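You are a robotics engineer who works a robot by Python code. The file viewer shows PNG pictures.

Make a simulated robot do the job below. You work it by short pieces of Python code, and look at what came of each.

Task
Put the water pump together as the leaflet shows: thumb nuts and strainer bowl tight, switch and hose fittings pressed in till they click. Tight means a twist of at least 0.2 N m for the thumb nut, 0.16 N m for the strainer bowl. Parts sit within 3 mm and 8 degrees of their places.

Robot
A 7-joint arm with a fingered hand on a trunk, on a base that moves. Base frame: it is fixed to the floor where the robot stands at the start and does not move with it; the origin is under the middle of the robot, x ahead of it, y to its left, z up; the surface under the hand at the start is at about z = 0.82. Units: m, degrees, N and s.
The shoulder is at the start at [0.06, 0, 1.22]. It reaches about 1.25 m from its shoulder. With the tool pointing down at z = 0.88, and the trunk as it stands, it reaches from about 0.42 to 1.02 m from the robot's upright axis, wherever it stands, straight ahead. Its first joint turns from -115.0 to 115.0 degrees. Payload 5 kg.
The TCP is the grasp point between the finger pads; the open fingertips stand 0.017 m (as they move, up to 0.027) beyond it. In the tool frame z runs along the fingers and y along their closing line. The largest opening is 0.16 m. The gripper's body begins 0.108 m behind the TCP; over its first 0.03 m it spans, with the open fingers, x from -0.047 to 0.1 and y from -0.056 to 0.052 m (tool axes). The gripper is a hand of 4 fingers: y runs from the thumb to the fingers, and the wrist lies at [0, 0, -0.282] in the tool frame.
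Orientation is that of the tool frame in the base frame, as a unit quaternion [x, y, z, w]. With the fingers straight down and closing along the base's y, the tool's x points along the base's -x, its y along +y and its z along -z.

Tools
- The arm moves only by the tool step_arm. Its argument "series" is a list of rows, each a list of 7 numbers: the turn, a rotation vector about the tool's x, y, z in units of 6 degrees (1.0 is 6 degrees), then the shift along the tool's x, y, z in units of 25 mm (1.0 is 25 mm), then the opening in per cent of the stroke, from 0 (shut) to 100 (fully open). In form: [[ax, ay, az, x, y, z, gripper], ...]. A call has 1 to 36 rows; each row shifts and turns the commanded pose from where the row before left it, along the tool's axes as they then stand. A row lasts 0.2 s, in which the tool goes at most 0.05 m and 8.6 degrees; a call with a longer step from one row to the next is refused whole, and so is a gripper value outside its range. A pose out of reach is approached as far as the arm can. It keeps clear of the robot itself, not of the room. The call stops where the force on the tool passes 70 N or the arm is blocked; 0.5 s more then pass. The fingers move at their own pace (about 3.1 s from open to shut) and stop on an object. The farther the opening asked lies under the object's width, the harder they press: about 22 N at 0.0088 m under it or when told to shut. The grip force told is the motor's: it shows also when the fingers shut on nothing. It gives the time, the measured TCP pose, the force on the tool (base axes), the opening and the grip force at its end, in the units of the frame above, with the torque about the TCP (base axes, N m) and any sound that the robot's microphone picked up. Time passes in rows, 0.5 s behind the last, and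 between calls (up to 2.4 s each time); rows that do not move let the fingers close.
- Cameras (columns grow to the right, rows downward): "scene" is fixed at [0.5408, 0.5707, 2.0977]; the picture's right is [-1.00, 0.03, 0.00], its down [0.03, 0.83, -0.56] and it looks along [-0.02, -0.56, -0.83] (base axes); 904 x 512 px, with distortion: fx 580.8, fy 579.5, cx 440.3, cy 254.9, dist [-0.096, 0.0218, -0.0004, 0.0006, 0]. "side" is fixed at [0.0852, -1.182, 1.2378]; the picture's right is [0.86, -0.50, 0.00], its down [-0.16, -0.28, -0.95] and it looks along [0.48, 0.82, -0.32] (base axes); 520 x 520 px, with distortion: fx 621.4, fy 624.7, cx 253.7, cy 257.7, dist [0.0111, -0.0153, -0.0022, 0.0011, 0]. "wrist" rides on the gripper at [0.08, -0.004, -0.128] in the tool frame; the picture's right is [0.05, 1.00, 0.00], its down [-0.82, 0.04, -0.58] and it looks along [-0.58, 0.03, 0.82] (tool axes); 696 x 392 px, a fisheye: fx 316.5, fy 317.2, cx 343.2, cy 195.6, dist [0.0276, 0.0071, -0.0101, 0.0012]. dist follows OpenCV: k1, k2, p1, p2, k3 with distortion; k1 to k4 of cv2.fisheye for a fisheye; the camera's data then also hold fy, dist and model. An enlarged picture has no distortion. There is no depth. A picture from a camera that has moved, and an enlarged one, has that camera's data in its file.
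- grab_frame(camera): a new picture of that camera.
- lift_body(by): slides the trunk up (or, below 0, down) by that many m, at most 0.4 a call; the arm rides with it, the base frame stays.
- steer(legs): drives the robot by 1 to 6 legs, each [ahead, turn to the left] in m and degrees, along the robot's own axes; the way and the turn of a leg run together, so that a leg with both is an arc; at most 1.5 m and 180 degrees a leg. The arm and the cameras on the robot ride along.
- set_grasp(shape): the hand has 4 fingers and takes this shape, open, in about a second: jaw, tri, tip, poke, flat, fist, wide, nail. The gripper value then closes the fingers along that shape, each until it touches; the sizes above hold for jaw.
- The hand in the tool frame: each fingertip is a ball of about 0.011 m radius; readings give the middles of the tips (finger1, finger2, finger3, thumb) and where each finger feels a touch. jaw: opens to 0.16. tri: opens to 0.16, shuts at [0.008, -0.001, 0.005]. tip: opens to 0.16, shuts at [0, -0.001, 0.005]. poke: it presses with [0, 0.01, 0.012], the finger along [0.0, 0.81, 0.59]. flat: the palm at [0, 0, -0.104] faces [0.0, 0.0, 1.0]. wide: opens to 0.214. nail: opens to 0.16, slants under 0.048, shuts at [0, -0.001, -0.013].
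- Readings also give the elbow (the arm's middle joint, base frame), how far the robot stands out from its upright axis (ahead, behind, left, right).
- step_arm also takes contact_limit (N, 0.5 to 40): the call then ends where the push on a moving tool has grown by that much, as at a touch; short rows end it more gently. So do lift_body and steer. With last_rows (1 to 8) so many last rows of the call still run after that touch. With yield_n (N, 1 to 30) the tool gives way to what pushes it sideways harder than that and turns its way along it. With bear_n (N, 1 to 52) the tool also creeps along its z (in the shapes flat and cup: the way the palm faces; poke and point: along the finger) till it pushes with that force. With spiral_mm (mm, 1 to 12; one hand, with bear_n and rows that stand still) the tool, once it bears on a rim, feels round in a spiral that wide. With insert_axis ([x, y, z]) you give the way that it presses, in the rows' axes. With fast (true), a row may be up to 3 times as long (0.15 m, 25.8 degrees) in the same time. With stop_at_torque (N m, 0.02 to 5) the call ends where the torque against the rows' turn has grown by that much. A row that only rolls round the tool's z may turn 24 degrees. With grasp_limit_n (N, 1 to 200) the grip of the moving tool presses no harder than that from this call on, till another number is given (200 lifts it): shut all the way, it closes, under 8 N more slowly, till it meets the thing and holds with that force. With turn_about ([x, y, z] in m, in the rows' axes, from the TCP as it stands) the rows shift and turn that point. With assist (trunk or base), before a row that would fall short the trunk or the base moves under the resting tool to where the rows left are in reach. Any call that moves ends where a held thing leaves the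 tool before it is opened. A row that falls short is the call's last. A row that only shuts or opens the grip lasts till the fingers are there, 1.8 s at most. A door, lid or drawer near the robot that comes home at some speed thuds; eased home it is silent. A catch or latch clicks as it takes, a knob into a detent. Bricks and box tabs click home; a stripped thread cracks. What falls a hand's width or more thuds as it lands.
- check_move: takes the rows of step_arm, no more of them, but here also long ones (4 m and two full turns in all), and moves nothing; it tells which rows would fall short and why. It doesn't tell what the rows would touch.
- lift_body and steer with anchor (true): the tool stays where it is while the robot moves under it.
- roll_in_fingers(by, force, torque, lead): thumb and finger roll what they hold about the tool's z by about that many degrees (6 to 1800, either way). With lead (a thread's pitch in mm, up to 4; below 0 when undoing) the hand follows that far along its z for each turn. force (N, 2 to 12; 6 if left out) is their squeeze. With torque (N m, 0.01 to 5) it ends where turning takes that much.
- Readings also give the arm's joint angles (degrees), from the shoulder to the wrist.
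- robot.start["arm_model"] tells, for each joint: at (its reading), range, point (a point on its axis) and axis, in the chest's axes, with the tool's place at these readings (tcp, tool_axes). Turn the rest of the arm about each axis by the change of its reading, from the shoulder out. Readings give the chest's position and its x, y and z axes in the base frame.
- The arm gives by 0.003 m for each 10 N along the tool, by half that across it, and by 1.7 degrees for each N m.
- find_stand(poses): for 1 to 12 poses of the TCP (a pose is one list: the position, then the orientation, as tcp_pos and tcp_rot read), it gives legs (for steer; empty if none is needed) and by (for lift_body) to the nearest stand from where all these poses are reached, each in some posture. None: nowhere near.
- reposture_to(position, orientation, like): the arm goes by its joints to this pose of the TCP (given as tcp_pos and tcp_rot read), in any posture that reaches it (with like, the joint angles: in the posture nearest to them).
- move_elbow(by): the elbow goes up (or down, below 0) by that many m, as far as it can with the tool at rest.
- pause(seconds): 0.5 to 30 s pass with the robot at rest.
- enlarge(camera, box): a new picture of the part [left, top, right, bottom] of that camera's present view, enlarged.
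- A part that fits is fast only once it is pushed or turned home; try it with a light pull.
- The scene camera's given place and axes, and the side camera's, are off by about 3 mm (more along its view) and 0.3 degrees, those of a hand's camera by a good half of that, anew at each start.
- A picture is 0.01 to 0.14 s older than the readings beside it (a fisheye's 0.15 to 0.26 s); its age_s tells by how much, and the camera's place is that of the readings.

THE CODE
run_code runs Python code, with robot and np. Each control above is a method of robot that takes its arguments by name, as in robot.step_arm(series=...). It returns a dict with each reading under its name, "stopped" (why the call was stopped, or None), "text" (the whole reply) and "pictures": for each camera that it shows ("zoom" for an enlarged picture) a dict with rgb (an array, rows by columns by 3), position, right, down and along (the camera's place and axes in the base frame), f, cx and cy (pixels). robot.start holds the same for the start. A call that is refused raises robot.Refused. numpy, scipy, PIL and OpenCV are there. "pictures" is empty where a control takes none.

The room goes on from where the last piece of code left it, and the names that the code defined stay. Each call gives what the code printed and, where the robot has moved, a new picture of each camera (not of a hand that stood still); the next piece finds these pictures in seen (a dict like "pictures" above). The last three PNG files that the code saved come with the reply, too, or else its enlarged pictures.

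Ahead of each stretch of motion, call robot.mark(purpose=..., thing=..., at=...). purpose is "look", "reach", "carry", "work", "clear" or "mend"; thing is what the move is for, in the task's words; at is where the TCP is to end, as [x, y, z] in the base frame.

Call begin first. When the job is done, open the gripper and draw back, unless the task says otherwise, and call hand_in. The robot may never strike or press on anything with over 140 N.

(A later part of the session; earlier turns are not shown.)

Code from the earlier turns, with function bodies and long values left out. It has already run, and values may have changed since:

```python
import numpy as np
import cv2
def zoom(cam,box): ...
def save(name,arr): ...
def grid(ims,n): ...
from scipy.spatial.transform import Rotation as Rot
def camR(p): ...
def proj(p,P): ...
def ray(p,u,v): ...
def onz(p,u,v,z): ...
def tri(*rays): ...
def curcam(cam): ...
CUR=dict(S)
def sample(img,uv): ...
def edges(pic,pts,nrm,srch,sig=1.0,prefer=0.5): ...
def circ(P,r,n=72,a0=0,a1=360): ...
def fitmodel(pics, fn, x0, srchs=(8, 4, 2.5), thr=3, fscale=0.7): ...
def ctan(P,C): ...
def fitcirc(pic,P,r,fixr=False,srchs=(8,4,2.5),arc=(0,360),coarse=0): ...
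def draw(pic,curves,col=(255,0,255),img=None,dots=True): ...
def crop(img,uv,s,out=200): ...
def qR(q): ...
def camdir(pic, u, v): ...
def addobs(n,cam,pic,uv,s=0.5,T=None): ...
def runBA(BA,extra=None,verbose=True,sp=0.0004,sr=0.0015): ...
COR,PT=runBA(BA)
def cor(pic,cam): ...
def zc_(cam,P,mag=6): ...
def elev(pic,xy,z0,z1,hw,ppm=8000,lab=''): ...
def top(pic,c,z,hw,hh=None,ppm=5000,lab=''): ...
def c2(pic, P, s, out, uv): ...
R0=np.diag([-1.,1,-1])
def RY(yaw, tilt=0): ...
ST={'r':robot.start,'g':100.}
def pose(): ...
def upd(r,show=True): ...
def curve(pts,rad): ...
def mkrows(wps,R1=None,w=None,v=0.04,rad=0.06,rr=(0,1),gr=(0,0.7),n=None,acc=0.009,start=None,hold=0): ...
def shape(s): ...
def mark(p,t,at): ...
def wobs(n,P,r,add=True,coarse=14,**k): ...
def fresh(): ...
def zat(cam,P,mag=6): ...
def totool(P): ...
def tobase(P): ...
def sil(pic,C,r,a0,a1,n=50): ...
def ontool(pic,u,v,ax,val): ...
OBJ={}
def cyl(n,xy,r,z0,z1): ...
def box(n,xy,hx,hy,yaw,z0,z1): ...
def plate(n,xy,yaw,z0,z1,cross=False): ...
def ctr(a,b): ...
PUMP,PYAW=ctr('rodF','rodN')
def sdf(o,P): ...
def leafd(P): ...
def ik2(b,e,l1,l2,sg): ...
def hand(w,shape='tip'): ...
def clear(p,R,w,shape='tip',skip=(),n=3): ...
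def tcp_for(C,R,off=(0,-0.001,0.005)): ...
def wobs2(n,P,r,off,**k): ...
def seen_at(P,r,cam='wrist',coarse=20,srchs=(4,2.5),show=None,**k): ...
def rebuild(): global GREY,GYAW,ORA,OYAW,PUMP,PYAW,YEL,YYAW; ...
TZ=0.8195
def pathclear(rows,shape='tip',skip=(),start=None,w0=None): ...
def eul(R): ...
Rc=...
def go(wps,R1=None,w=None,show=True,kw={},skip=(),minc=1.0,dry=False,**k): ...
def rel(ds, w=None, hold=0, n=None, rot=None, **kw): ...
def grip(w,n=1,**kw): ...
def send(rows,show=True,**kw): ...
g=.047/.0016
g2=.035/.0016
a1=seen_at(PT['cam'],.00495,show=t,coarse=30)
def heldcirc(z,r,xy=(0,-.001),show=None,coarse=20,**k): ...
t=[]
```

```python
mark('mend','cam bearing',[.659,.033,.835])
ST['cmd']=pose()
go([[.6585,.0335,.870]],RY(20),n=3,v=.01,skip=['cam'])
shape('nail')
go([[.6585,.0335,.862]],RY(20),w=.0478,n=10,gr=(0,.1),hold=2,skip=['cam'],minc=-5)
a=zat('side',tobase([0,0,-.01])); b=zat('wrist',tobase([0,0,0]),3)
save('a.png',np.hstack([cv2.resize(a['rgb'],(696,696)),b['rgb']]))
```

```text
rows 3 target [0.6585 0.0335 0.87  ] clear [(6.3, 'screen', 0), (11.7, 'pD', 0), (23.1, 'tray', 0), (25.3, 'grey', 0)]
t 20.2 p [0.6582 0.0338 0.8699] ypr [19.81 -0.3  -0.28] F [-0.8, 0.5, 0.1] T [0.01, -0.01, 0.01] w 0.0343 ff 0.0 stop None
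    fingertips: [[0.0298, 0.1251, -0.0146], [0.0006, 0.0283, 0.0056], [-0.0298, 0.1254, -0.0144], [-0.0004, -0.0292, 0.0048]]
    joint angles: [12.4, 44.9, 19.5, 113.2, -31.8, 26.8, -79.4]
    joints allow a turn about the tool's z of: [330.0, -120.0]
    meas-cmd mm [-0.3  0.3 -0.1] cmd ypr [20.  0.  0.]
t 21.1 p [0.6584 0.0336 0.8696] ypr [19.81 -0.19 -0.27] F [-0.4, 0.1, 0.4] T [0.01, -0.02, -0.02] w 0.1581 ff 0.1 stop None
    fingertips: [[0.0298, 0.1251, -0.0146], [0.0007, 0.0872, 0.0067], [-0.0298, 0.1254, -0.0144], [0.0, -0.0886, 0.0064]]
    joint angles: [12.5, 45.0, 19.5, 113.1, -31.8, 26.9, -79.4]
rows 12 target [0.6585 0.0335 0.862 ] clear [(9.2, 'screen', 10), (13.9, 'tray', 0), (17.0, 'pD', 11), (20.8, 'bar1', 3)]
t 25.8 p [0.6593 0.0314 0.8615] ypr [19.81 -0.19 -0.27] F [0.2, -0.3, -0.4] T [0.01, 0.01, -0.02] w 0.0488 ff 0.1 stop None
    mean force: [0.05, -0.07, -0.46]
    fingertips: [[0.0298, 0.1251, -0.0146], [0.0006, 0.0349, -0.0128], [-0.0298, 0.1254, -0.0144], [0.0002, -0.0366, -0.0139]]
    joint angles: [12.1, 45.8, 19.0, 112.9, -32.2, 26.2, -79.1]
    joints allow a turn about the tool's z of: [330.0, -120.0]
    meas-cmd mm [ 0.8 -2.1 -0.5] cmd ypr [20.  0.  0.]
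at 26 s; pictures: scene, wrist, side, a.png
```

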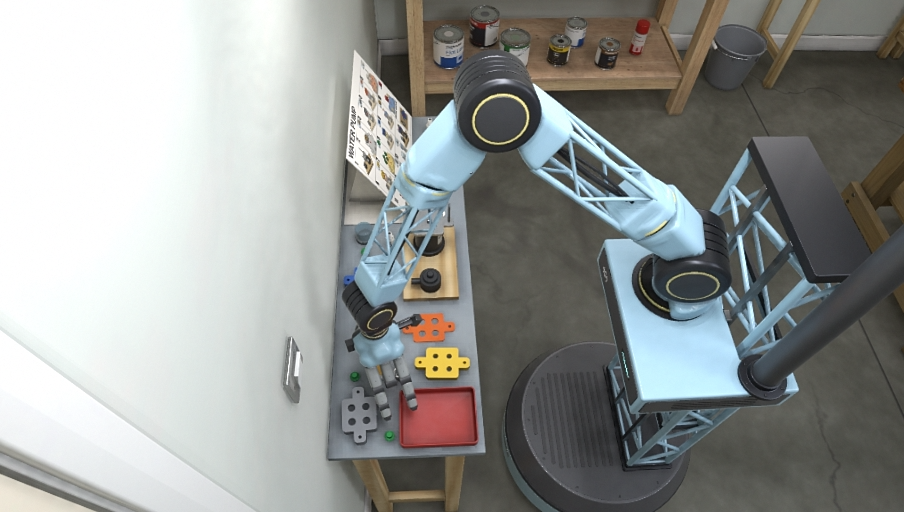

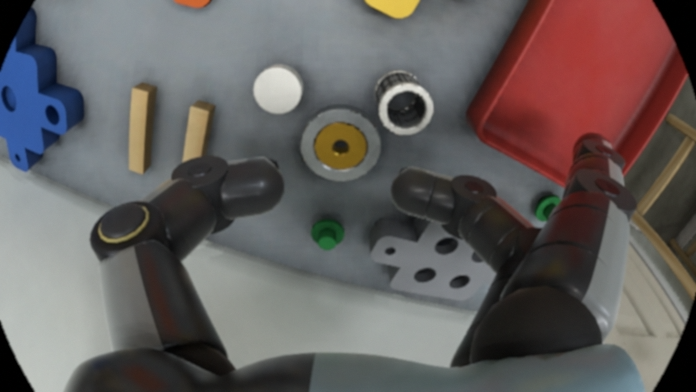

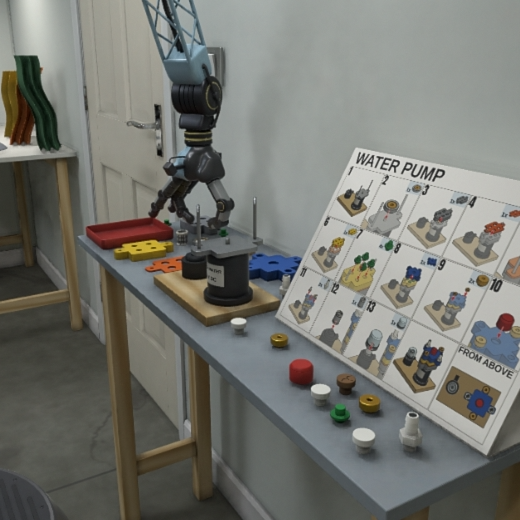

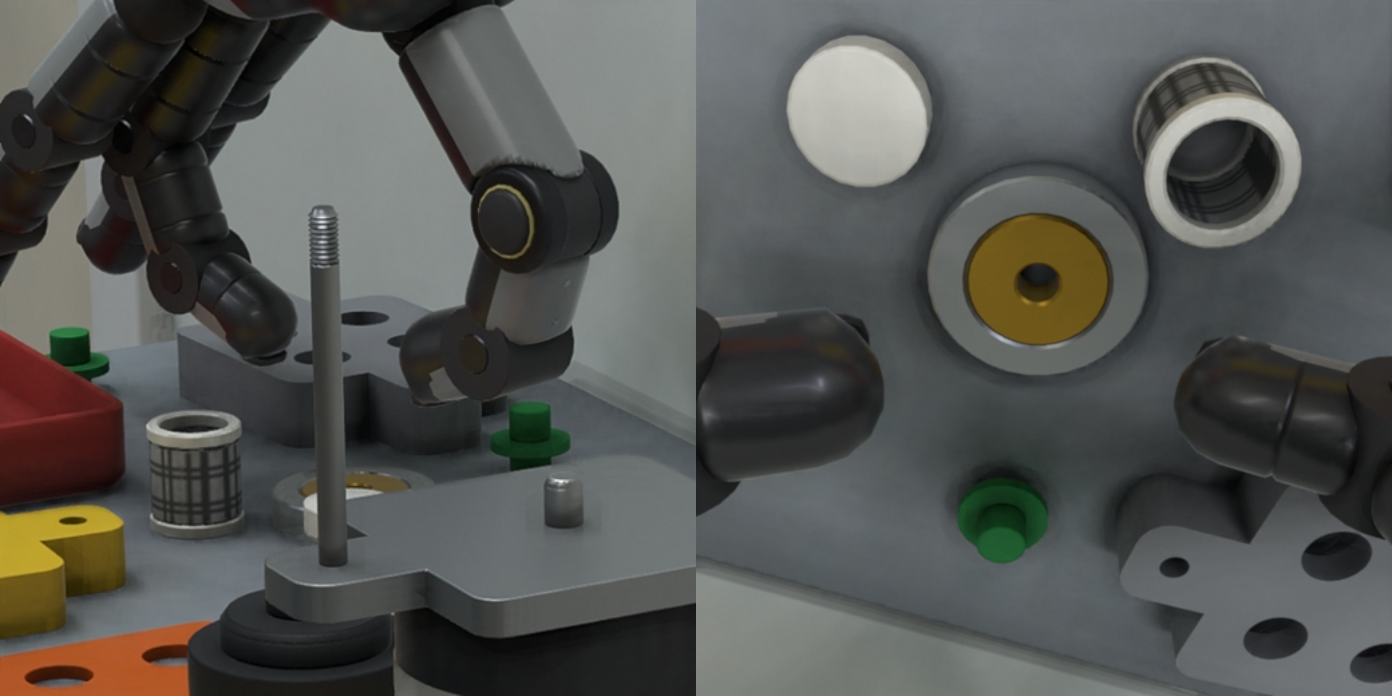

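```python
ft=np.array(ST['r']['fingertips'])
a1=zc_('side',tobase(ft[1])); b1=zc_('wrist',tobase(ft[1])); b2=zc_('wrist',tobase(ft[3]))
def gam(im,g=0.55): return np.clip(255*(im/255.)**g,0,255).astype(np.uint8)
def planeview(pic,xv,y0,y1,z0,z1,ppm=8000):
    ys=np.arange(y1,y0,-1/ppm); zs=np.arange(z0,z1,1/ppm); Y,Zz=np.meshgrid(ys,zs)
    uv=proj(pic,tobase(np.stack([0*Y+xv,Y,Zz],-1).reshape(-1,3))).reshape(*Y.shape,2).astype(np.float32)
    im=gam(cv2.remap(pic['rgb'],uv[...,0],uv[...,1],cv2.INTER_CUBIC))
    for k in range(int(np.ceil(z0*200)),int(np.floor(z1*200))+1):
        y=int((k/200-z0)*ppm); im[min(y,len(im)-1),::6]=(255,255,0); cv2.putText(im,str(k*5),(2,y-2),0,0.35,(255,255,0),1)
    for k in range(int(np.ceil(y0*200)),int(np.floor(y1*200))+1):
        x=int((y1-k/200)*ppm); im[::6,min(x,im.shape[1]-1)]=(0,255,255); cv2.putText(im,str(k*5),(x+2,10),0,0.3,(0,255,255),1)
    return im
a0=zc_('side',tobase([0,0,-.01]))
save('a.png',np.hstack([gam(crop(a1['rgb'],proj(a1,tobase(ft[1]))[0],140,500)),gam(crop(a0['rgb'],proj(a0,tobase(ft[3]))[0],140,500))]))
save('b.png',np.hstack([gam(b2['rgb']),gam(b1['rgb'])]))
w=zc_('wrist',tobase([0,0,0]),3)
for uv in((169,320),(504,345)): print([ontool(w,*uv,0,x) for x in(.005,.007,.009)])
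```

```text
[array([ 0.005 , -0.0297,  0.0017]), array([ 0.007 , -0.0289, -0.0018]), array([ 0.009 , -0.0282, -0.0053])]
[array([ 0.005 ,  0.0285, -0.002 ]), array([ 0.007 ,  0.0277, -0.0054]), array([ 0.009 ,  0.0268, -0.0088])]
at 26 s; pictures: a.png, b.png
```

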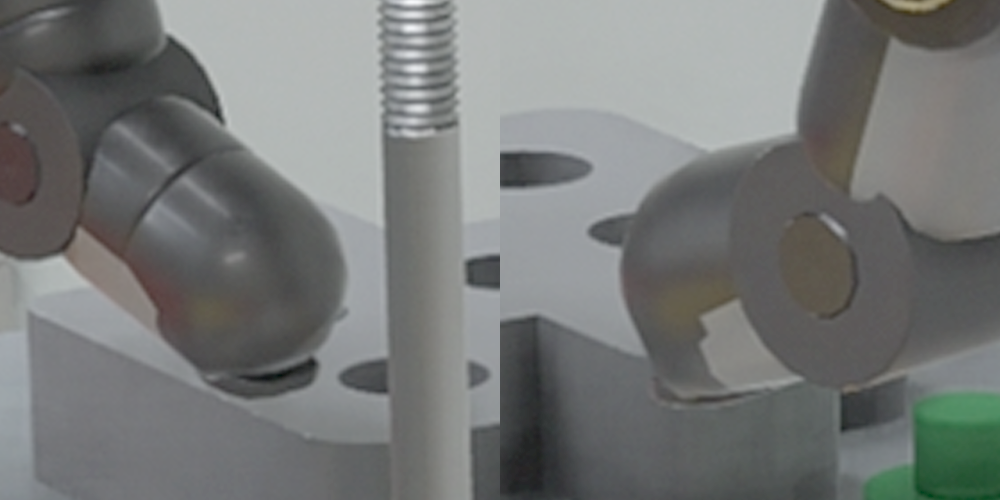

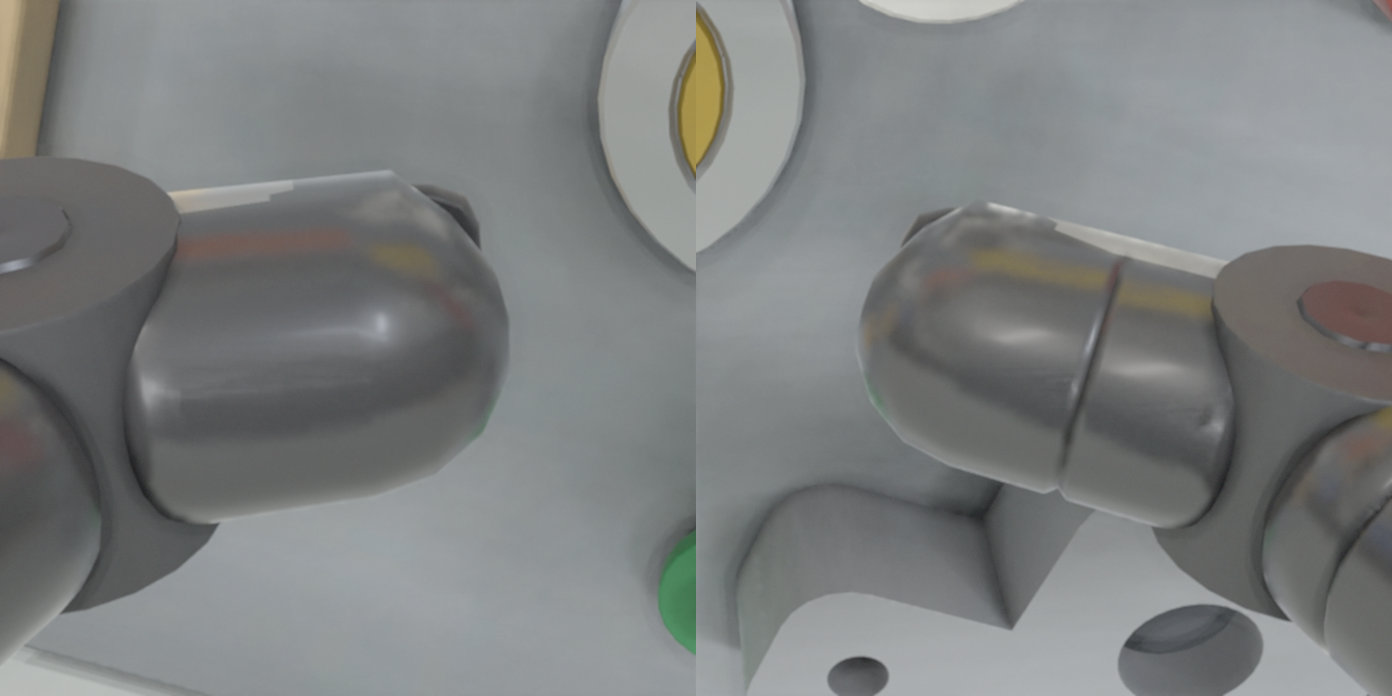

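```python
w=cor(CUR['wrist'],'wrist'); a0=zc_('side',tobase([0,0,-.01])); k=520/696
for n,ua,uw in(('thumb distal',(474,352),(200,171)),('thumb mid',(503,220),(122,221)),('finger distal',(172,278),(476,186)),('f1 distal',(24,130),(600,190))):
    P,e=tri(ray(a0,ua[0]*k,ua[1]*k),ray(w,*uw)); print(n,totool(P),e)
print('finger mid',ontool(a0,122*k,135*k,0,.014))
print('bar',[onz(w,*u,.8315) for u in((190,107),(212,109),(131,90),(153,92),(129,171),(145,172))])
print('tray',[onz(w,*u,.842) for u in((478,122),(490,143),(545,5),(560,190))])
zt=zc_('side',[.47,.1,.84]); save('a.png',elev(zt,[.452,.0905],.81,.86,.03))
```

```text
thumb distal [ 0.0127 -0.0593 -0.02  ] [0.0009431963269149348, 0.0009431963269148957]
thumb mid [ 0.0164 -0.0742 -0.0591] [0.0008799602019791149, 0.0008799602019791393]
finger distal [ 0.01    0.0598 -0.0198] [0.0002615574497431863, 0.00026155744974308857]
f1 distal [ 0.0393  0.0835 -0.0633] [0.001560390170944054, 0.001560390170943862]
finger mid [ 0.014   0.0736 -0.0595]
bar [array([ 0.6671, -0.0565,  0.8315]), array([ 0.6639, -0.0433,  0.8315]), array([ 0.6683, -0.0967,  0.8315]), array([ 0.6652, -0.0813,  0.8315]), array([ 0.7275, -0.0958,  0.8315]), array([ 0.7233, -0.0828,  0.8315])]
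tray [array([0.6116, 0.0904, 0.842 ]), array([0.6187, 0.1042, 0.842 ]), array([0.5403, 0.0896, 0.842 ]), array([0.6229, 0.1744, 0.842 ])]
at 26 s; pictures: a.png
```

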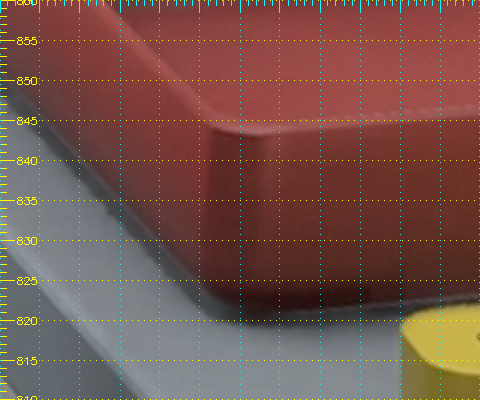

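```python
OBJ['tray']=[]
for xy,hx,hy in(([.5322,.091],.085,.002),([.5322,.220],.085,.002),([.616,.155],.002,.066),([.450,.155],.002,.066)): box('tray',xy,hx,hy,0,TZ,.8445)
OBJ['trayfloor']=[];box('trayfloor',[.5322,.155],.083,.064,0,TZ,.8225)
OBJ['bar1']=[];OBJ['bar2']=[];box('bar1',[.694,-.050],.030,.0062,0,TZ,.8315);box('bar2',[.695,-.088],.030,.0062,0,TZ,.8315)
def hand(w,shape='tip'):
    S_=[]
    def chain(x,pts,rs):
        for (a,b),(ra,rb) in zip(zip(pts[:-1],pts[1:]),zip(rs[:-1],rs[1:])):
            for t in np.linspace(0,1,7): q=a+(b-a)*t; S_.append([x,q[0],q[1],ra+(rb-ra)*t])
        for q,r in zip(pts[1:3],rs[1:3]):
            for dx in(-.004,.004): S_.append([x+dx,q[0],q[1],r])
    k=0 if shape!='nail' else np.clip((.075-w)/.025,0,1)
    tip=np.array([w/2+.010,.006-.019*k]);dj=tip+np.array([.0135,-.0235])*(1-k)+k*np.array([.025,-.009]);b=np.array([.035,-.115]);fin=[tip,dj,ik2(b,dj,.066,.041,1),b]
    chain(0,fin,[.011,.012,.013,.014])
    for x in(-.03,.03): chain(x,fin if shape=='jaw' else [np.array(v) for v in((.123,-.013),(.107,-.035),(.083,-.066),(.035,-.115))],[.011,.012,.013,.014])
    tip=np.array([-w/2-.013,.004-.018*k]);dj=tip+np.array([-.010,-.024])*(1-k)+k*np.array([-.024,-.006]);b=np.array([-.04,-.115])
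    chain(0,[tip,dj,ik2(b,dj,.066,.042,-1),b],[.013,.014,.016,.016])
    for x in(-.028,0,.028):
        for y in(-.036,0,.032):
            for z in(-.125,-.15): S_.append([x,y,z,.022])
    for y in(-.008,.008):
        for z in(-.13,-.15): S_.append([-.058,y,z,.010])
    S_+=[[.086,-.004,-.135,.018],[.06,0,-.14,.012],[0,0,-.2,.036],[0,0,-.235,.045],[0,0,-.282,.062]]
    return np.array(S_)
PT['cam']=seen_at(PT['cam'],.0222,coarse=30)[0]; print(PT['cam'],seen_at(PT['pD'],.012)[0]-PT['pD'],totool(PT['cam']))
for yaw in list(range(10,34,3))+list(range(80,250,10)):
    R=RY(yaw,0); print(yaw,clear(tcp_for([*PT['cam'][:2],TZ+.001],R,(0,-.001,0)),R,.049,'nail',skip=['cam'],n=4))
```

```text
[0.6615 0.0328 0.8287] [ 0.002  -0.0001  0.    ] [-0.0024  0.0007  0.0328]
10 [(-11.7, 'grey'), (-9.3, 'tray'), (0.0, 'trayfloor'), (4.6, 'bar1')]
13 [(-5.5, 'grey'), (-3.7, 'tray'), (0.0, 'trayfloor'), (5.0, 'bar1')]
16 [(0.0, 'trayfloor'), (0.7, 'grey'), (1.2, 'tray'), (5.5, 'bar1')]
19 [(0.0, 'trayfloor'), (4.4, 'tray'), (6.2, 'bar1'), (7.0, 'grey')]
22 [(0.0, 'trayfloor'), (5.2, 'tray'), (7.0, 'bar1'), (9.3, 'screen')]
25 [(0.0, 'trayfloor'), (2.7, 'tray'), (7.4, 'screen'), (8.0, 'bar1')]
28 [(0.0, 'trayfloor'), (0.5, 'tray'), (5.5, 'screen'), (9.1, 'bar1')]
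31 [(-5.6, 'tray'), (0.0, 'trayfloor'), (3.7, 'screen'), (10.4, 'bar1')]
80 [(-14.9, 'screen'), (-13.5, 'yellow'), (-5.8, 'tray'), (2.1, 'trayfloor')]
90 [(-13.5, 'yellow'), (-7.3, 'screen'), (-7.0, 'g2'), (12.8, 'tray')]
100 [(-13.5, 'yellow'), (-12.0, 'g2'), (-0.0, 'screen'), (11.1, 'orange')]
110 [(-13.5, 'yellow'), (-12.0, 'g2'), (-0.5, 'orange'), (6.6, 'screen')]
120 [(-13.5, 'yellow'), (-7.4, 'g2'), (-1.2, 'grey'), (-0.5, 'orange')]
130 [(-9.7, 'grey'), (-6.2, 'pD'), (-4.5, 'yellow'), (-0.5, 'orange')]
140 [(-13.1, 'pD'), (-12.5, 'grey'), (-0.5, 'orange'), (10.6, 'g2')]
150 [(-14.0, 'pD'), (-8.8, 'grey'), (-0.5, 'orange'), (20.0, 'g2')]
160 [(-13.6, 'pD'), (-2.2, 'grey'), (-0.5, 'orange'), (6.5, 'bar2')]
170 [(-9.0, 'bar2'), (-6.8, 'pD'), (-3.8, 'grey'), (-0.5, 'orange')]
180 [(-9.0, 'bar2'), (-1.7, 'grey'), (1.2, 'pD'), (7.5, 'bar1')]
190 [(-9.0, 'bar2'), (7.0, 'grey'), (7.6, 'bar1'), (8.5, 'pD')]
200 [(-9.0, 'bar2'), (5.1, 'tray'), (5.3, 'bar1'), (8.6, 'screen')]
210 [(-9.0, 'bar2'), (-2.6, 'tray'), (2.3, 'screen'), (9.3, 'trayfloor')]
220 [(-9.0, 'bar2'), (-5.3, 'tray'), (-4.5, 'screen'), (1.8, 'wall')]
230 [(-12.0, 'screen'), (-9.8, 'wall'), (0.3, 'tray'), (5.3, 'bar1')]
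240 [(-19.8, 'screen'), (-17.9, 'wall'), (8.5, 'tray'), (14.9, 'bar1')]
at 26 s; pictures: 243_zoom.png, 244_zoom.png
```

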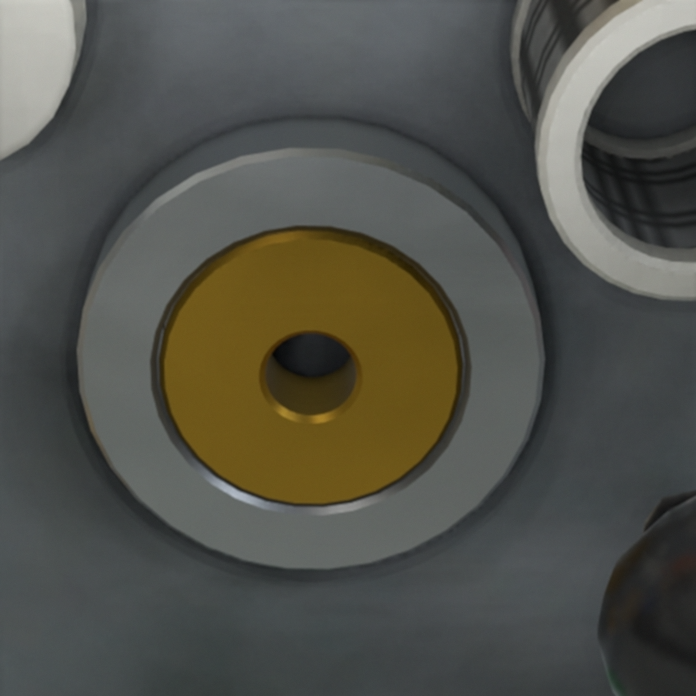

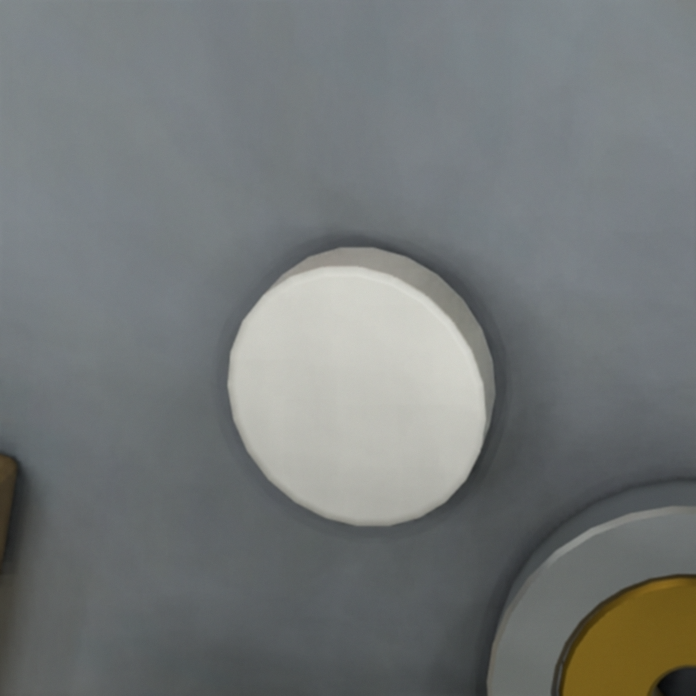

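```python
def RYR(yaw,tilt=0,roll=0): return Rot.from_euler('z',yaw,degrees=True).as_matrix()@Rot.from_euler('x',roll,degrees=True).as_matrix()@RY(0,tilt)
def rotto(R1): return np.degrees(Rot.from_matrix(R1@ST['cmd'][1].T).as_rotvec())
d=PT['cam']-tobase([0,-.001,.0328]); d[2]=0; print(d)
rel([(d*.8+[0,0,-.025],5),([0,0,-.020],6)],rot=rotto(RYR(21,0,.9)),contact_limit=3)
t=[];a1=seen_at(PT['cam'],.0222,show=t,coarse=30); print(a1,totool(a1[0]))
```

```text
[0.0017 0.0024 0.    ]
t 28.6 p [0.662  0.0356 0.8197] ypr [20.98 -0.05  0.92] F [-0.2, -0.2, 0.9] T [0.02, 0.0, 0.01] w 0.0488 ff 0.0 stop stopped in row 11: the force on the tool changed by as much as was asked; the commanded pose now lies on the row's line, as far along as the tool got
    fingertips: [[0.0298, 0.1251, -0.0146], [0.0006, 0.0349, -0.0128], [-0.0298, 0.1254, -0.0144], [0.0002, -0.0366, -0.0139]]
    touch: [-, [0.0005, 0.03, -0.0012], -, -]
    joint angles: [11.6, 50.3, 17.9, 111.3, -33.5, 23.7, -79.5]
    joints allow a turn about the tool's z of: [340.0, -120.0]
    stopped in row 11: the force on the tool changed by as much as was asked; the commanded pose now lies on the row's line, as far along as the tool got
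    meas-cmd mm [2.1 0.2 0. ] cmd ypr [21.   0.   0.9]
(array([0.6591, 0.0319, 0.8287]), 0.02234, 0.76) [ 0.0041 -0.0023 -0.009 ]
at 29 s; pictures: scene, wrist, side, 247_zoom.png
```

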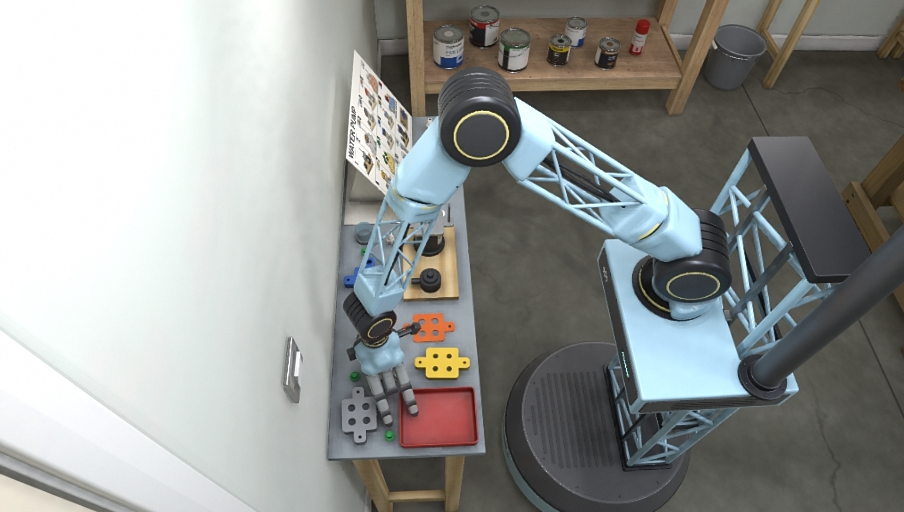

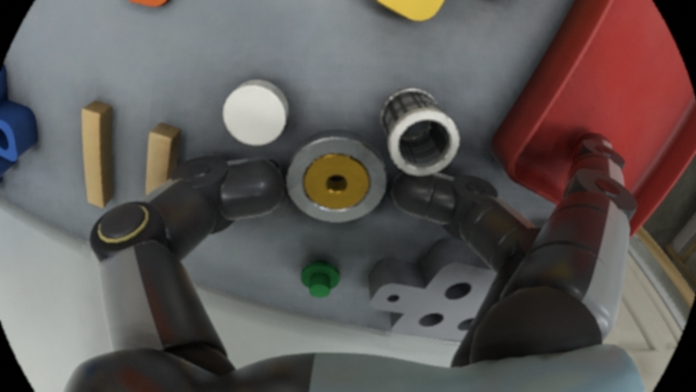

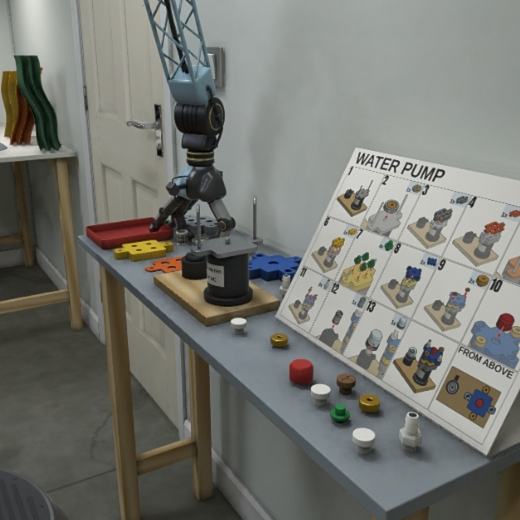

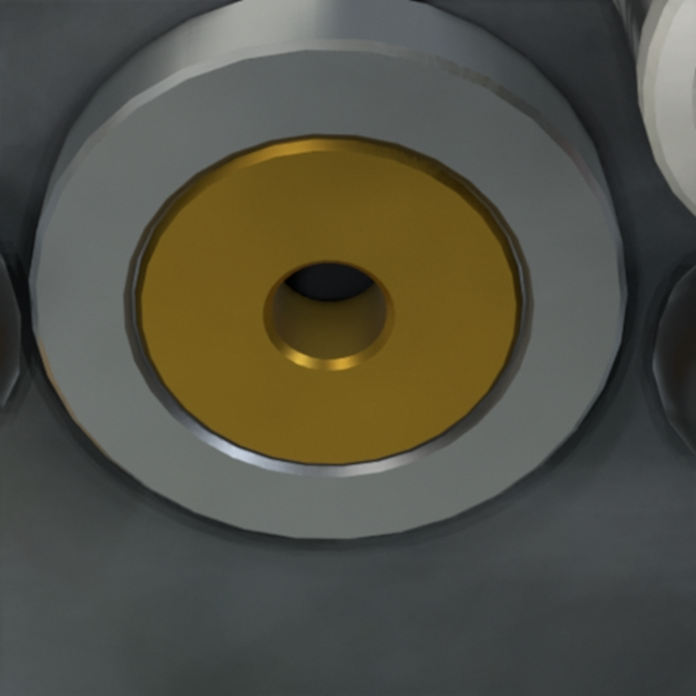

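```python
g=ST['g']
send([[0,0,0,.0028/.025,-.001/.025,0,g],[0,0,0,0,0,0,0],[0,0,0,0,0,0,0],[0,0,0,0,0,0,0]],grasp_limit_n=8,bear_n=3)
t=[];a1=seen_at(PT['cam'],.0222,show=t,coarse=30); print(a1,totool(a1[0]))
a0=zc_('side',tobase([0,0,-.01])); b=zat('wrist',tobase([0,0,-.01]),4)
save('a.png',np.hstack([gam(cv2.resize(a0['rgb'],(696,696))),gam(b['rgb'])]))
```

```text
t 30.1 p [0.6582 0.0328 0.8184] ypr [20.73 -0.    1.28] F [-0.1, 2.2, 7.1] T [0.43, 0.21, -0.02] w 0.039 ff 8.0 stop None
    mean force: [0.2, 0.39, 3.34]
    fingertips: [[0.0304, 0.1204, -0.0116], [-0.0005, 0.0305, -0.0132], [-0.0296, 0.1151, -0.0067], [0.0004, -0.0325, -0.0136]]
    touch: [[0.0303, 0.1199, -0.0021], [-0.0007, 0.0219, -0.0103], [-0.0297, 0.115, 0.003], [0.0014, -0.025, -0.0086]]
    joint angles: [12.2, 50.3, 18.3, 111.4, -33.3, 23.8, -80.0]
    joints allow a turn about the tool's z of: [340.0, -120.0]
    meas-cmd mm [ 0.6 -0.7  2.1] cmd ypr [21.   0.   0.9]
(array([0.6594, 0.0317, 0.8287]), 0.02274, 0.43) [-0.0008 -0.0012 -0.0103]
at 30 s; pictures: scene, wrist, side, a.png
```

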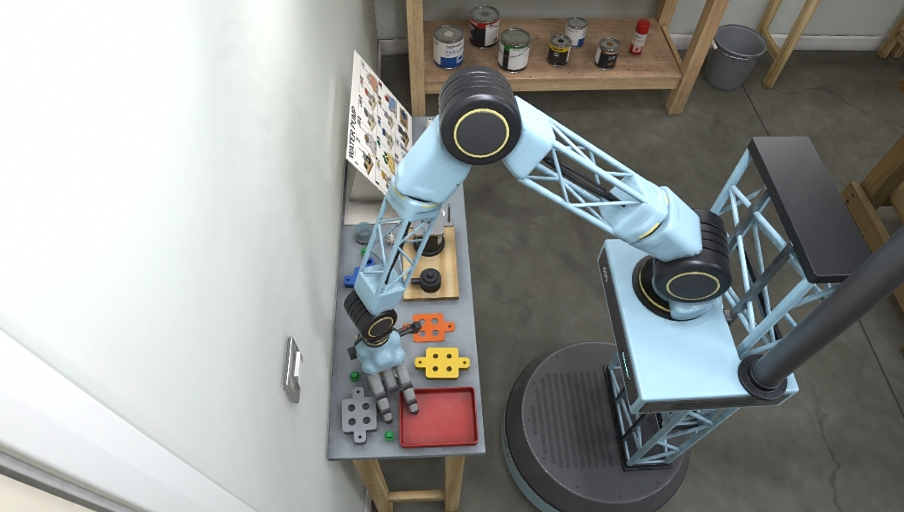

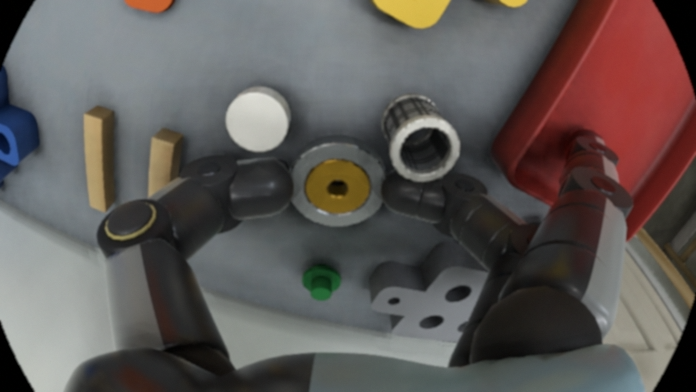

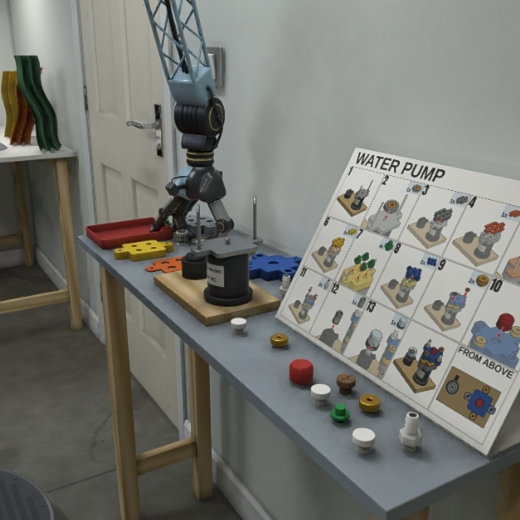

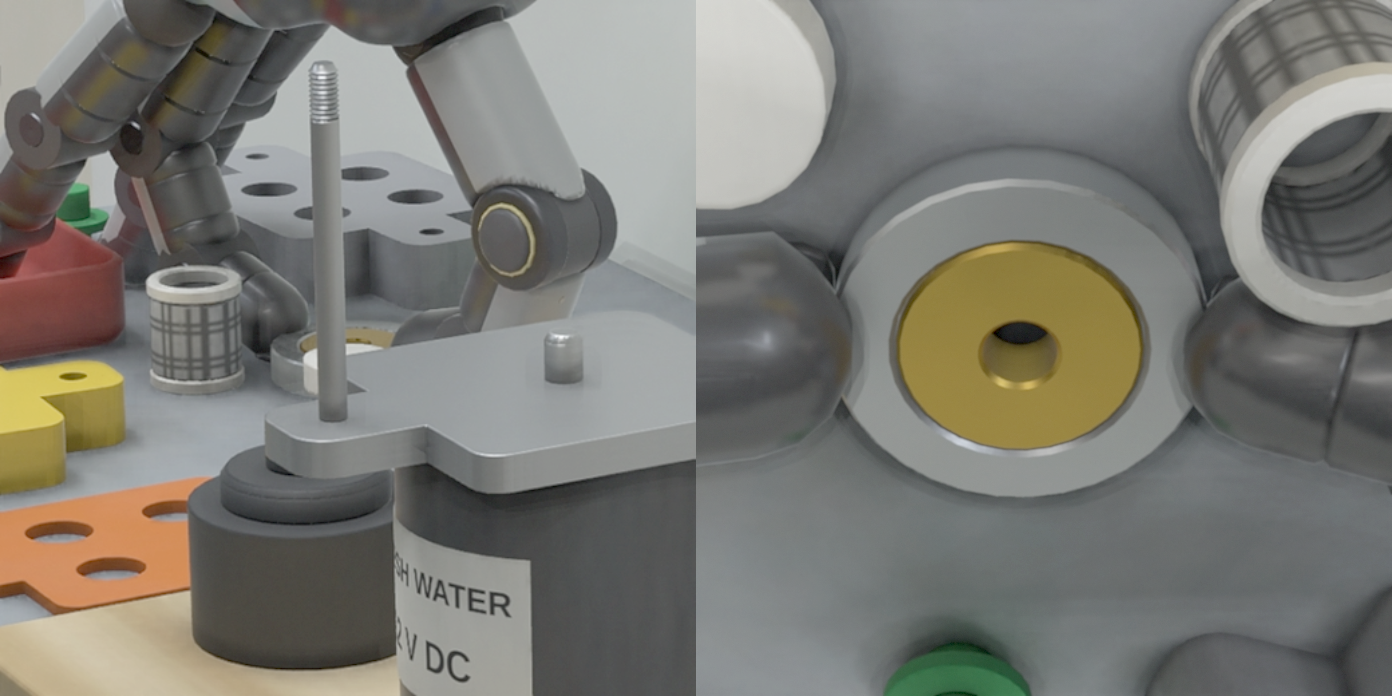

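```python
mark('carry','cam bearing',[PUMP[0],PUMP[1],0.933])
rel([([0,0,.004],1),([0,0,.048],6)],hold=2)
t=[]; print(heldcirc(-.0095,.0222,show=t),heldcirc(-.0095,.00495,show=t))
t.append(cv2.resize(gam(zat('side',tobase([0,0,-.01]))['rgb']),(300,300)))
save('a.png',cv2.resize(grid(t,3),None,fx=1.5,fy=1.5))
```

```text
t 32.1 p [0.6574 0.0332 0.8691] ypr [20.87 -0.15  0.79] F [0.5, -0.5, -0.7] T [-0.03, 0.01, 0.01] w 0.0345 ff 7.6 stop None
    mean force: [-0.24, -0.3, -0.8]
    fingertips: [[0.03, 0.0955, 0.0038], [-0.0001, 0.0282, -0.0128], [-0.0302, 0.0947, 0.0039], [-0.0004, -0.0303, -0.0127]]
    touch: [-, [-0.0027, 0.022, -0.0012], -, [0.0008, -0.0218, -0.0027]]
    joint angles: [14.2, 45.3, 21.1, 112.9, -31.5, 27.6, -81.2]
    joints allow a turn about the tool's z of: [340.0, -120.0]
    meas-cmd mm [-0.2 -0.3  0.8] cmd ypr [21.   0.   0.9]
(array([ 0.0015, -0.0024, -0.0095]), 0.02206, 0.24) (array([ 0.0022, -0.0021, -0.0095]), 0.00477, 0.57)
at 32 s; pictures: scene, wrist, side, a.png
```

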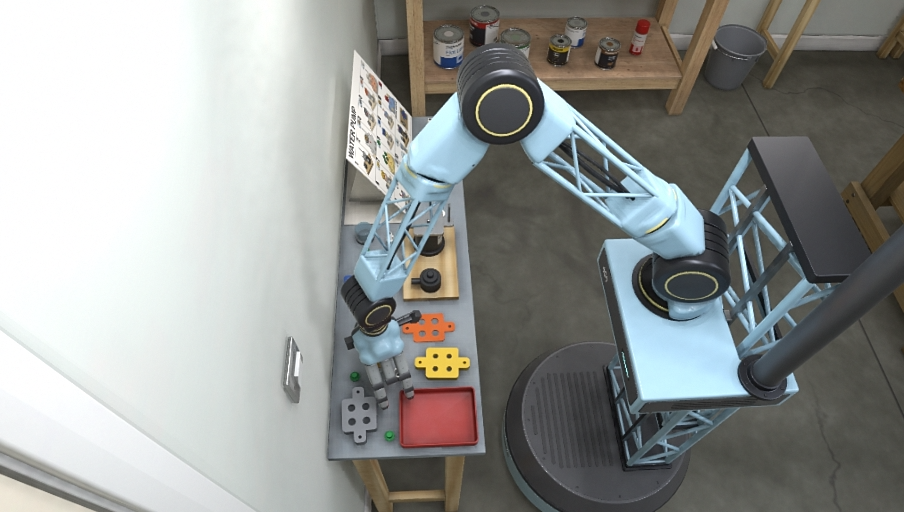

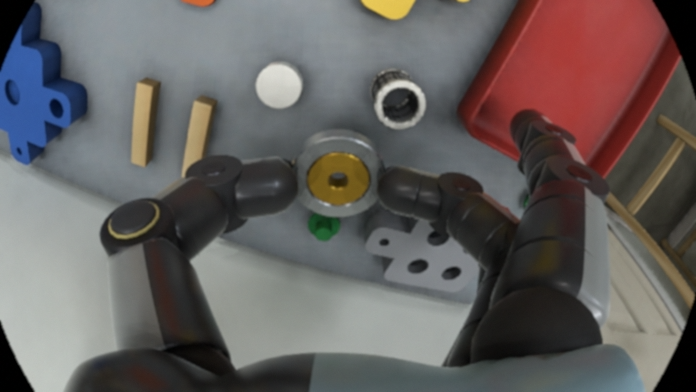

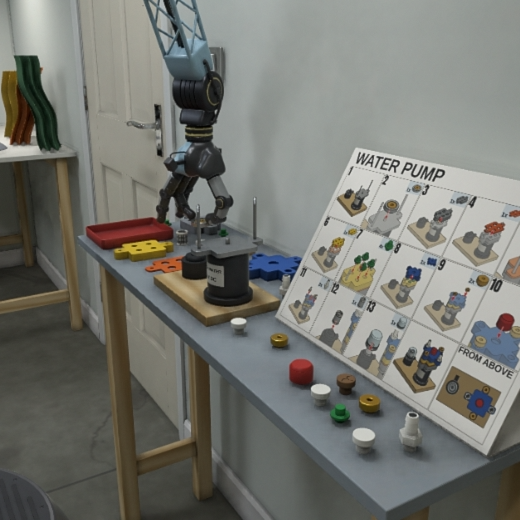

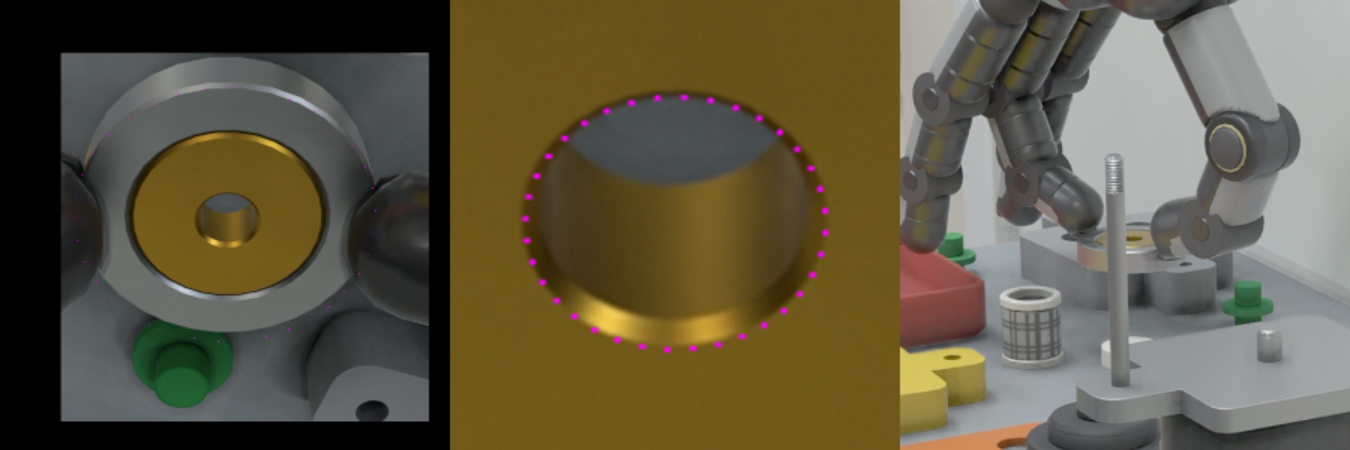

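```python
def fit3d(pics,curves,x0,srchs=(8,4,2.5),free=(0,1,2,3,4),frame=None,thr=3,mask=None):
    # curves: list (per pic) of (pts,tan) in part frame; x=(x,y,z,rx,ry,rz) in frame (p,R) ; part z is up
    fp,fR=frame if frame is not None else (np.zeros(3),np.eye(3)); x0=np.array(x0,float); free=list(free)
    def full(x): y=x0.copy(); y[free]=x; return y
    def T(y): return fp+fR@y[:3],fR@Rot.from_euler('xyz',y[3:]).as_matrix()
    def fn(x,j):
        p,R=T(full(x)); return curves[j][0]@R.T+p,curves[j][1]@R.T
    x,q=fitmodel(pics,fn,x0[free],srchs,thr=thr)
    ims=[draw(pic,[fn(x,j)[0]]) for j,pic in enumerate(pics)]
    return T(full(x)),full(x),q,ims
def cc_(r,z=0,a0=0,a1=360,n=60,xy=(0,0)): C=np.array([xy[0],xy[1],z]); Q=circ(C,r,n,a0,a1); return Q,ctan(Q,C)
def cat(*cs): return np.vstack([c[0] for c in cs]),np.vstack([c[1] for c in cs])
def handframe(): p,R=pose(); return p,R@R0   # axes like the base at yaw 0: x away from camera, y to fingers, z up
pw=zc_('wrist',tobase([0,-.001,-.004]),5); ps=zc_('side',tobase([0,0,-.004]))
cw=cat(cc_(.0222,0,-60,60),cc_(.0222,0,120,240),cc_(.005),cc_(.0143))
Tm,y,q,ims=fit3d([pw],[cw],[.001,-.002,.004,0,0,0],srchs=(16,8,4,2.5),frame=handframe())
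print(y[:3],np.degrees(y[3:]),q,Tm[0])
save('a.png',np.hstack([gam(ims[0]),gam(cv2.resize(draw(ps,[circ([0,0,0],.0222,30)@Tm[1].T+Tm[0]]),(696,696)))]))
```

```text
[ 0.0007 -0.0021  0.0047] [-1.3736  1.2519  0.    ] 0.85 [0.6588 0.0314 0.8738]
at 32 s; pictures: a.png
```

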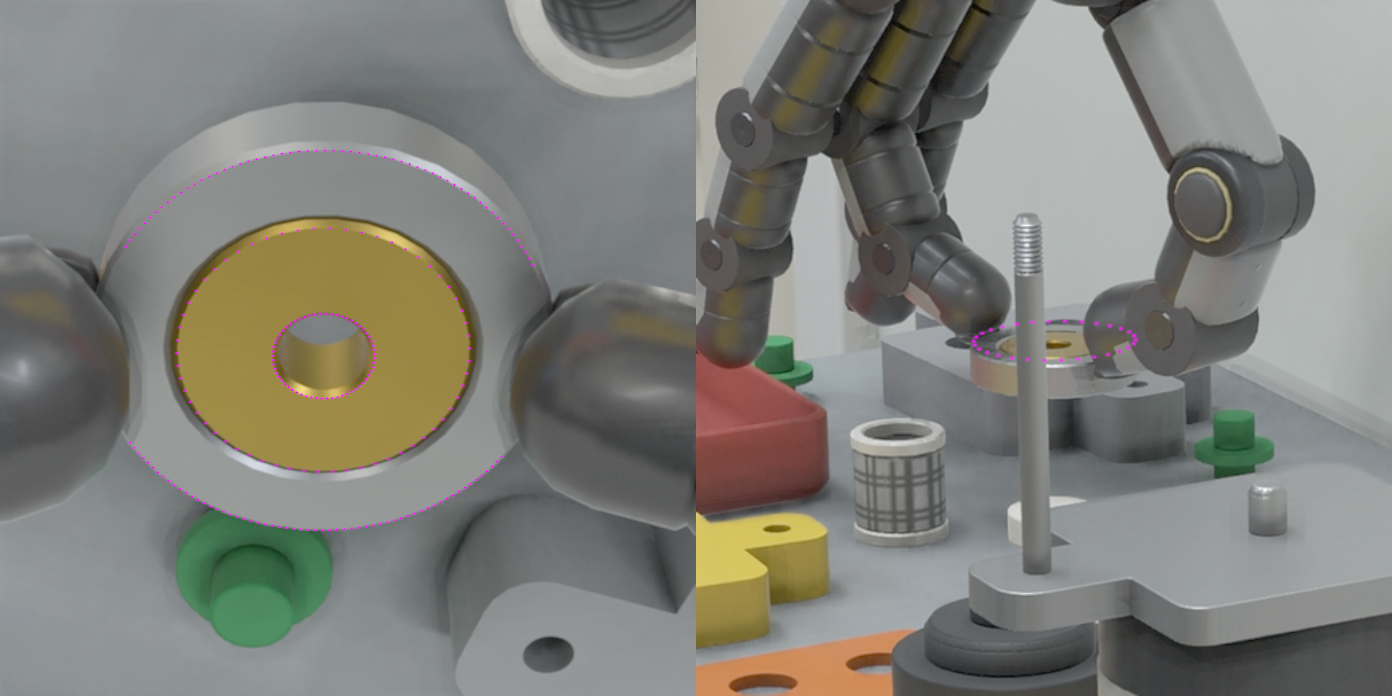

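```python
def inhand(Tm): p,R=pose(); return R.T@(Tm[0]-p),R.T@Tm[1]
def place(H,P,yaw):
    # H: part pose in tool; want part origin at P, level with yaw
    R=Rot.from_euler('z',yaw,degrees=True).as_matrix()@H[1].T; return np.array(P,float)-R@H[0],R
H=inhand(Tm); H=(H[0],Rot.from_rotvec(Rot.from_matrix(H[1]@R0.T).as_rotvec()*0.7).as_matrix()@R0)
tgt,R=place(H,[PUMP[0],PUMP[1],.941+.0095+.007],5); print(tgt,eul(R))
p=ST['cmd'][0]
go([p+[-.01,-.01,.09],tgt+[.005,.03,.035],tgt+[0,0,.015],tgt],R,rad=[.06,.03,.01],v=.035,skip=['cam'],hold=3)
```

```text
[ 0.5406 -0.3139  0.9528] [ 4.98 -0.88  0.96]
rows 20 target [ 0.5406 -0.3139  0.9528] clear [(20.8, 'rodF', 12), (22.1, 'flange', 16), (27.9, 'screen', 0), (28.5, 'motor', 16)]
t 36.3 p [ 0.5409 -0.3145  0.9538] ypr [ 4.92 -1.07  0.99] F [-0.3, -0.1, -1.1] T [0.02, 0.0, 0.03] w 0.0343 ff 7.7 stop None
    mean force: [0.08, -0.09, -0.73]
    fingertips: [[0.03, 0.0955, 0.0038], [0.0006, 0.0277, -0.0117], [-0.0302, 0.0947, 0.0039], [0.0007, -0.0296, -0.014]]
    touch: [-, [-0.0012, 0.0217, -0.0019], -, [-0.0003, -0.0225, -0.0022]]
    joint angles: [53.4, 35.3, 23.9, 117.5, -23.6, 31.5, -108.0]
    joints allow a turn about the tool's z of: [360.0, -100.0]
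    meas-cmd mm [ 0.3 -0.6  1. ] cmd ypr [ 4.98 -0.88  0.96]
at 36 s; pictures: scene, wrist, side
```

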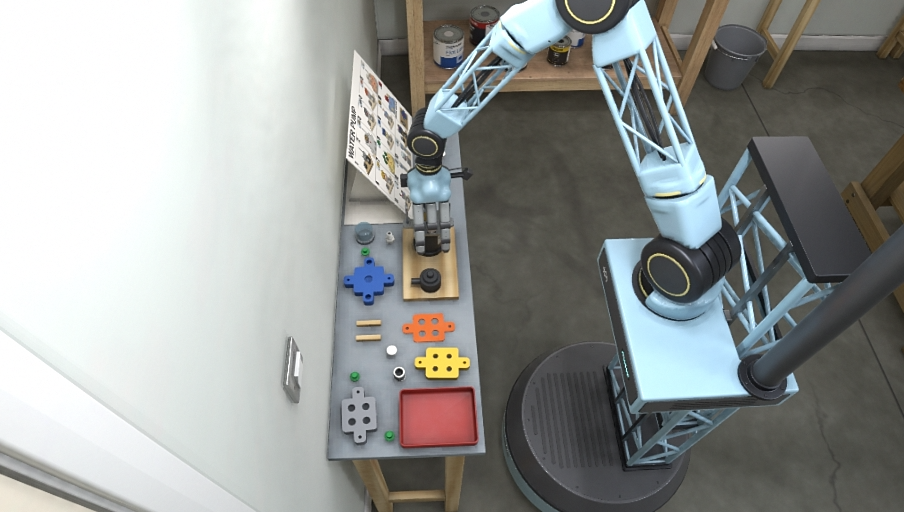

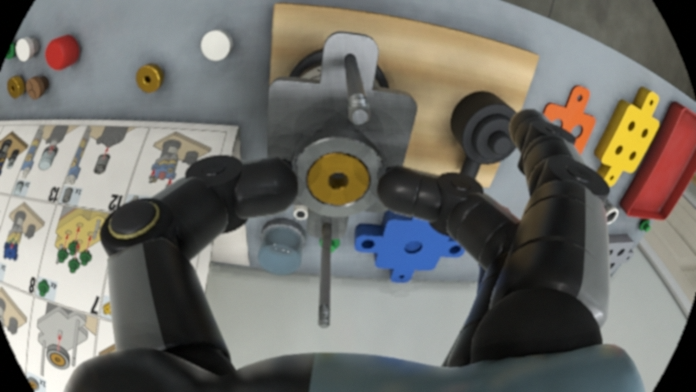

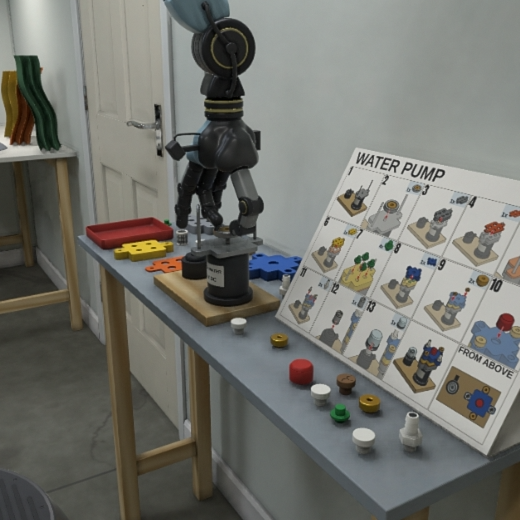

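```python
def vsil(pic,xy,r,z0,z1,n=14,frame=None):
    # silhouette lines of a vertical cylinder given in part frame; frame=(p,R) approx pose of part
    c=pic['position'] if frame is None else (pic['position']-frame[0])@frame[1]
    d=np.array(xy,float)-c[:2]; D=np.linalg.norm(d); d/=D; e=np.array([d[1],-d[0]]); z=np.linspace(z0,z1,n); out=[]
    for s in(-1,1):
        q=np.array(xy)-d*r*r/D+s*e*r*np.sqrt(1-(r/D)**2); out.append(np.c_[np.tile(q,(n,1)),z])
    P=np.vstack(out); return P,np.tile([0,0,1.],(len(P),1))
pn=zc_('wrist',PT['rodN']-[0,0,.02],5); pf=zc_('wrist',PT['rodF']-[0,0,.03],5)
pw=zc_('wrist',tobase([0,-.001,-.004]),5); ps=zc_('side',PT['shaft'])
save('a.png',np.hstack([gam(pn['rgb']),gam(pf['rgb'])])); save('b.png',gam(ps['rgb']))
```

```text
at 36 s; pictures: a.png, b.png
```

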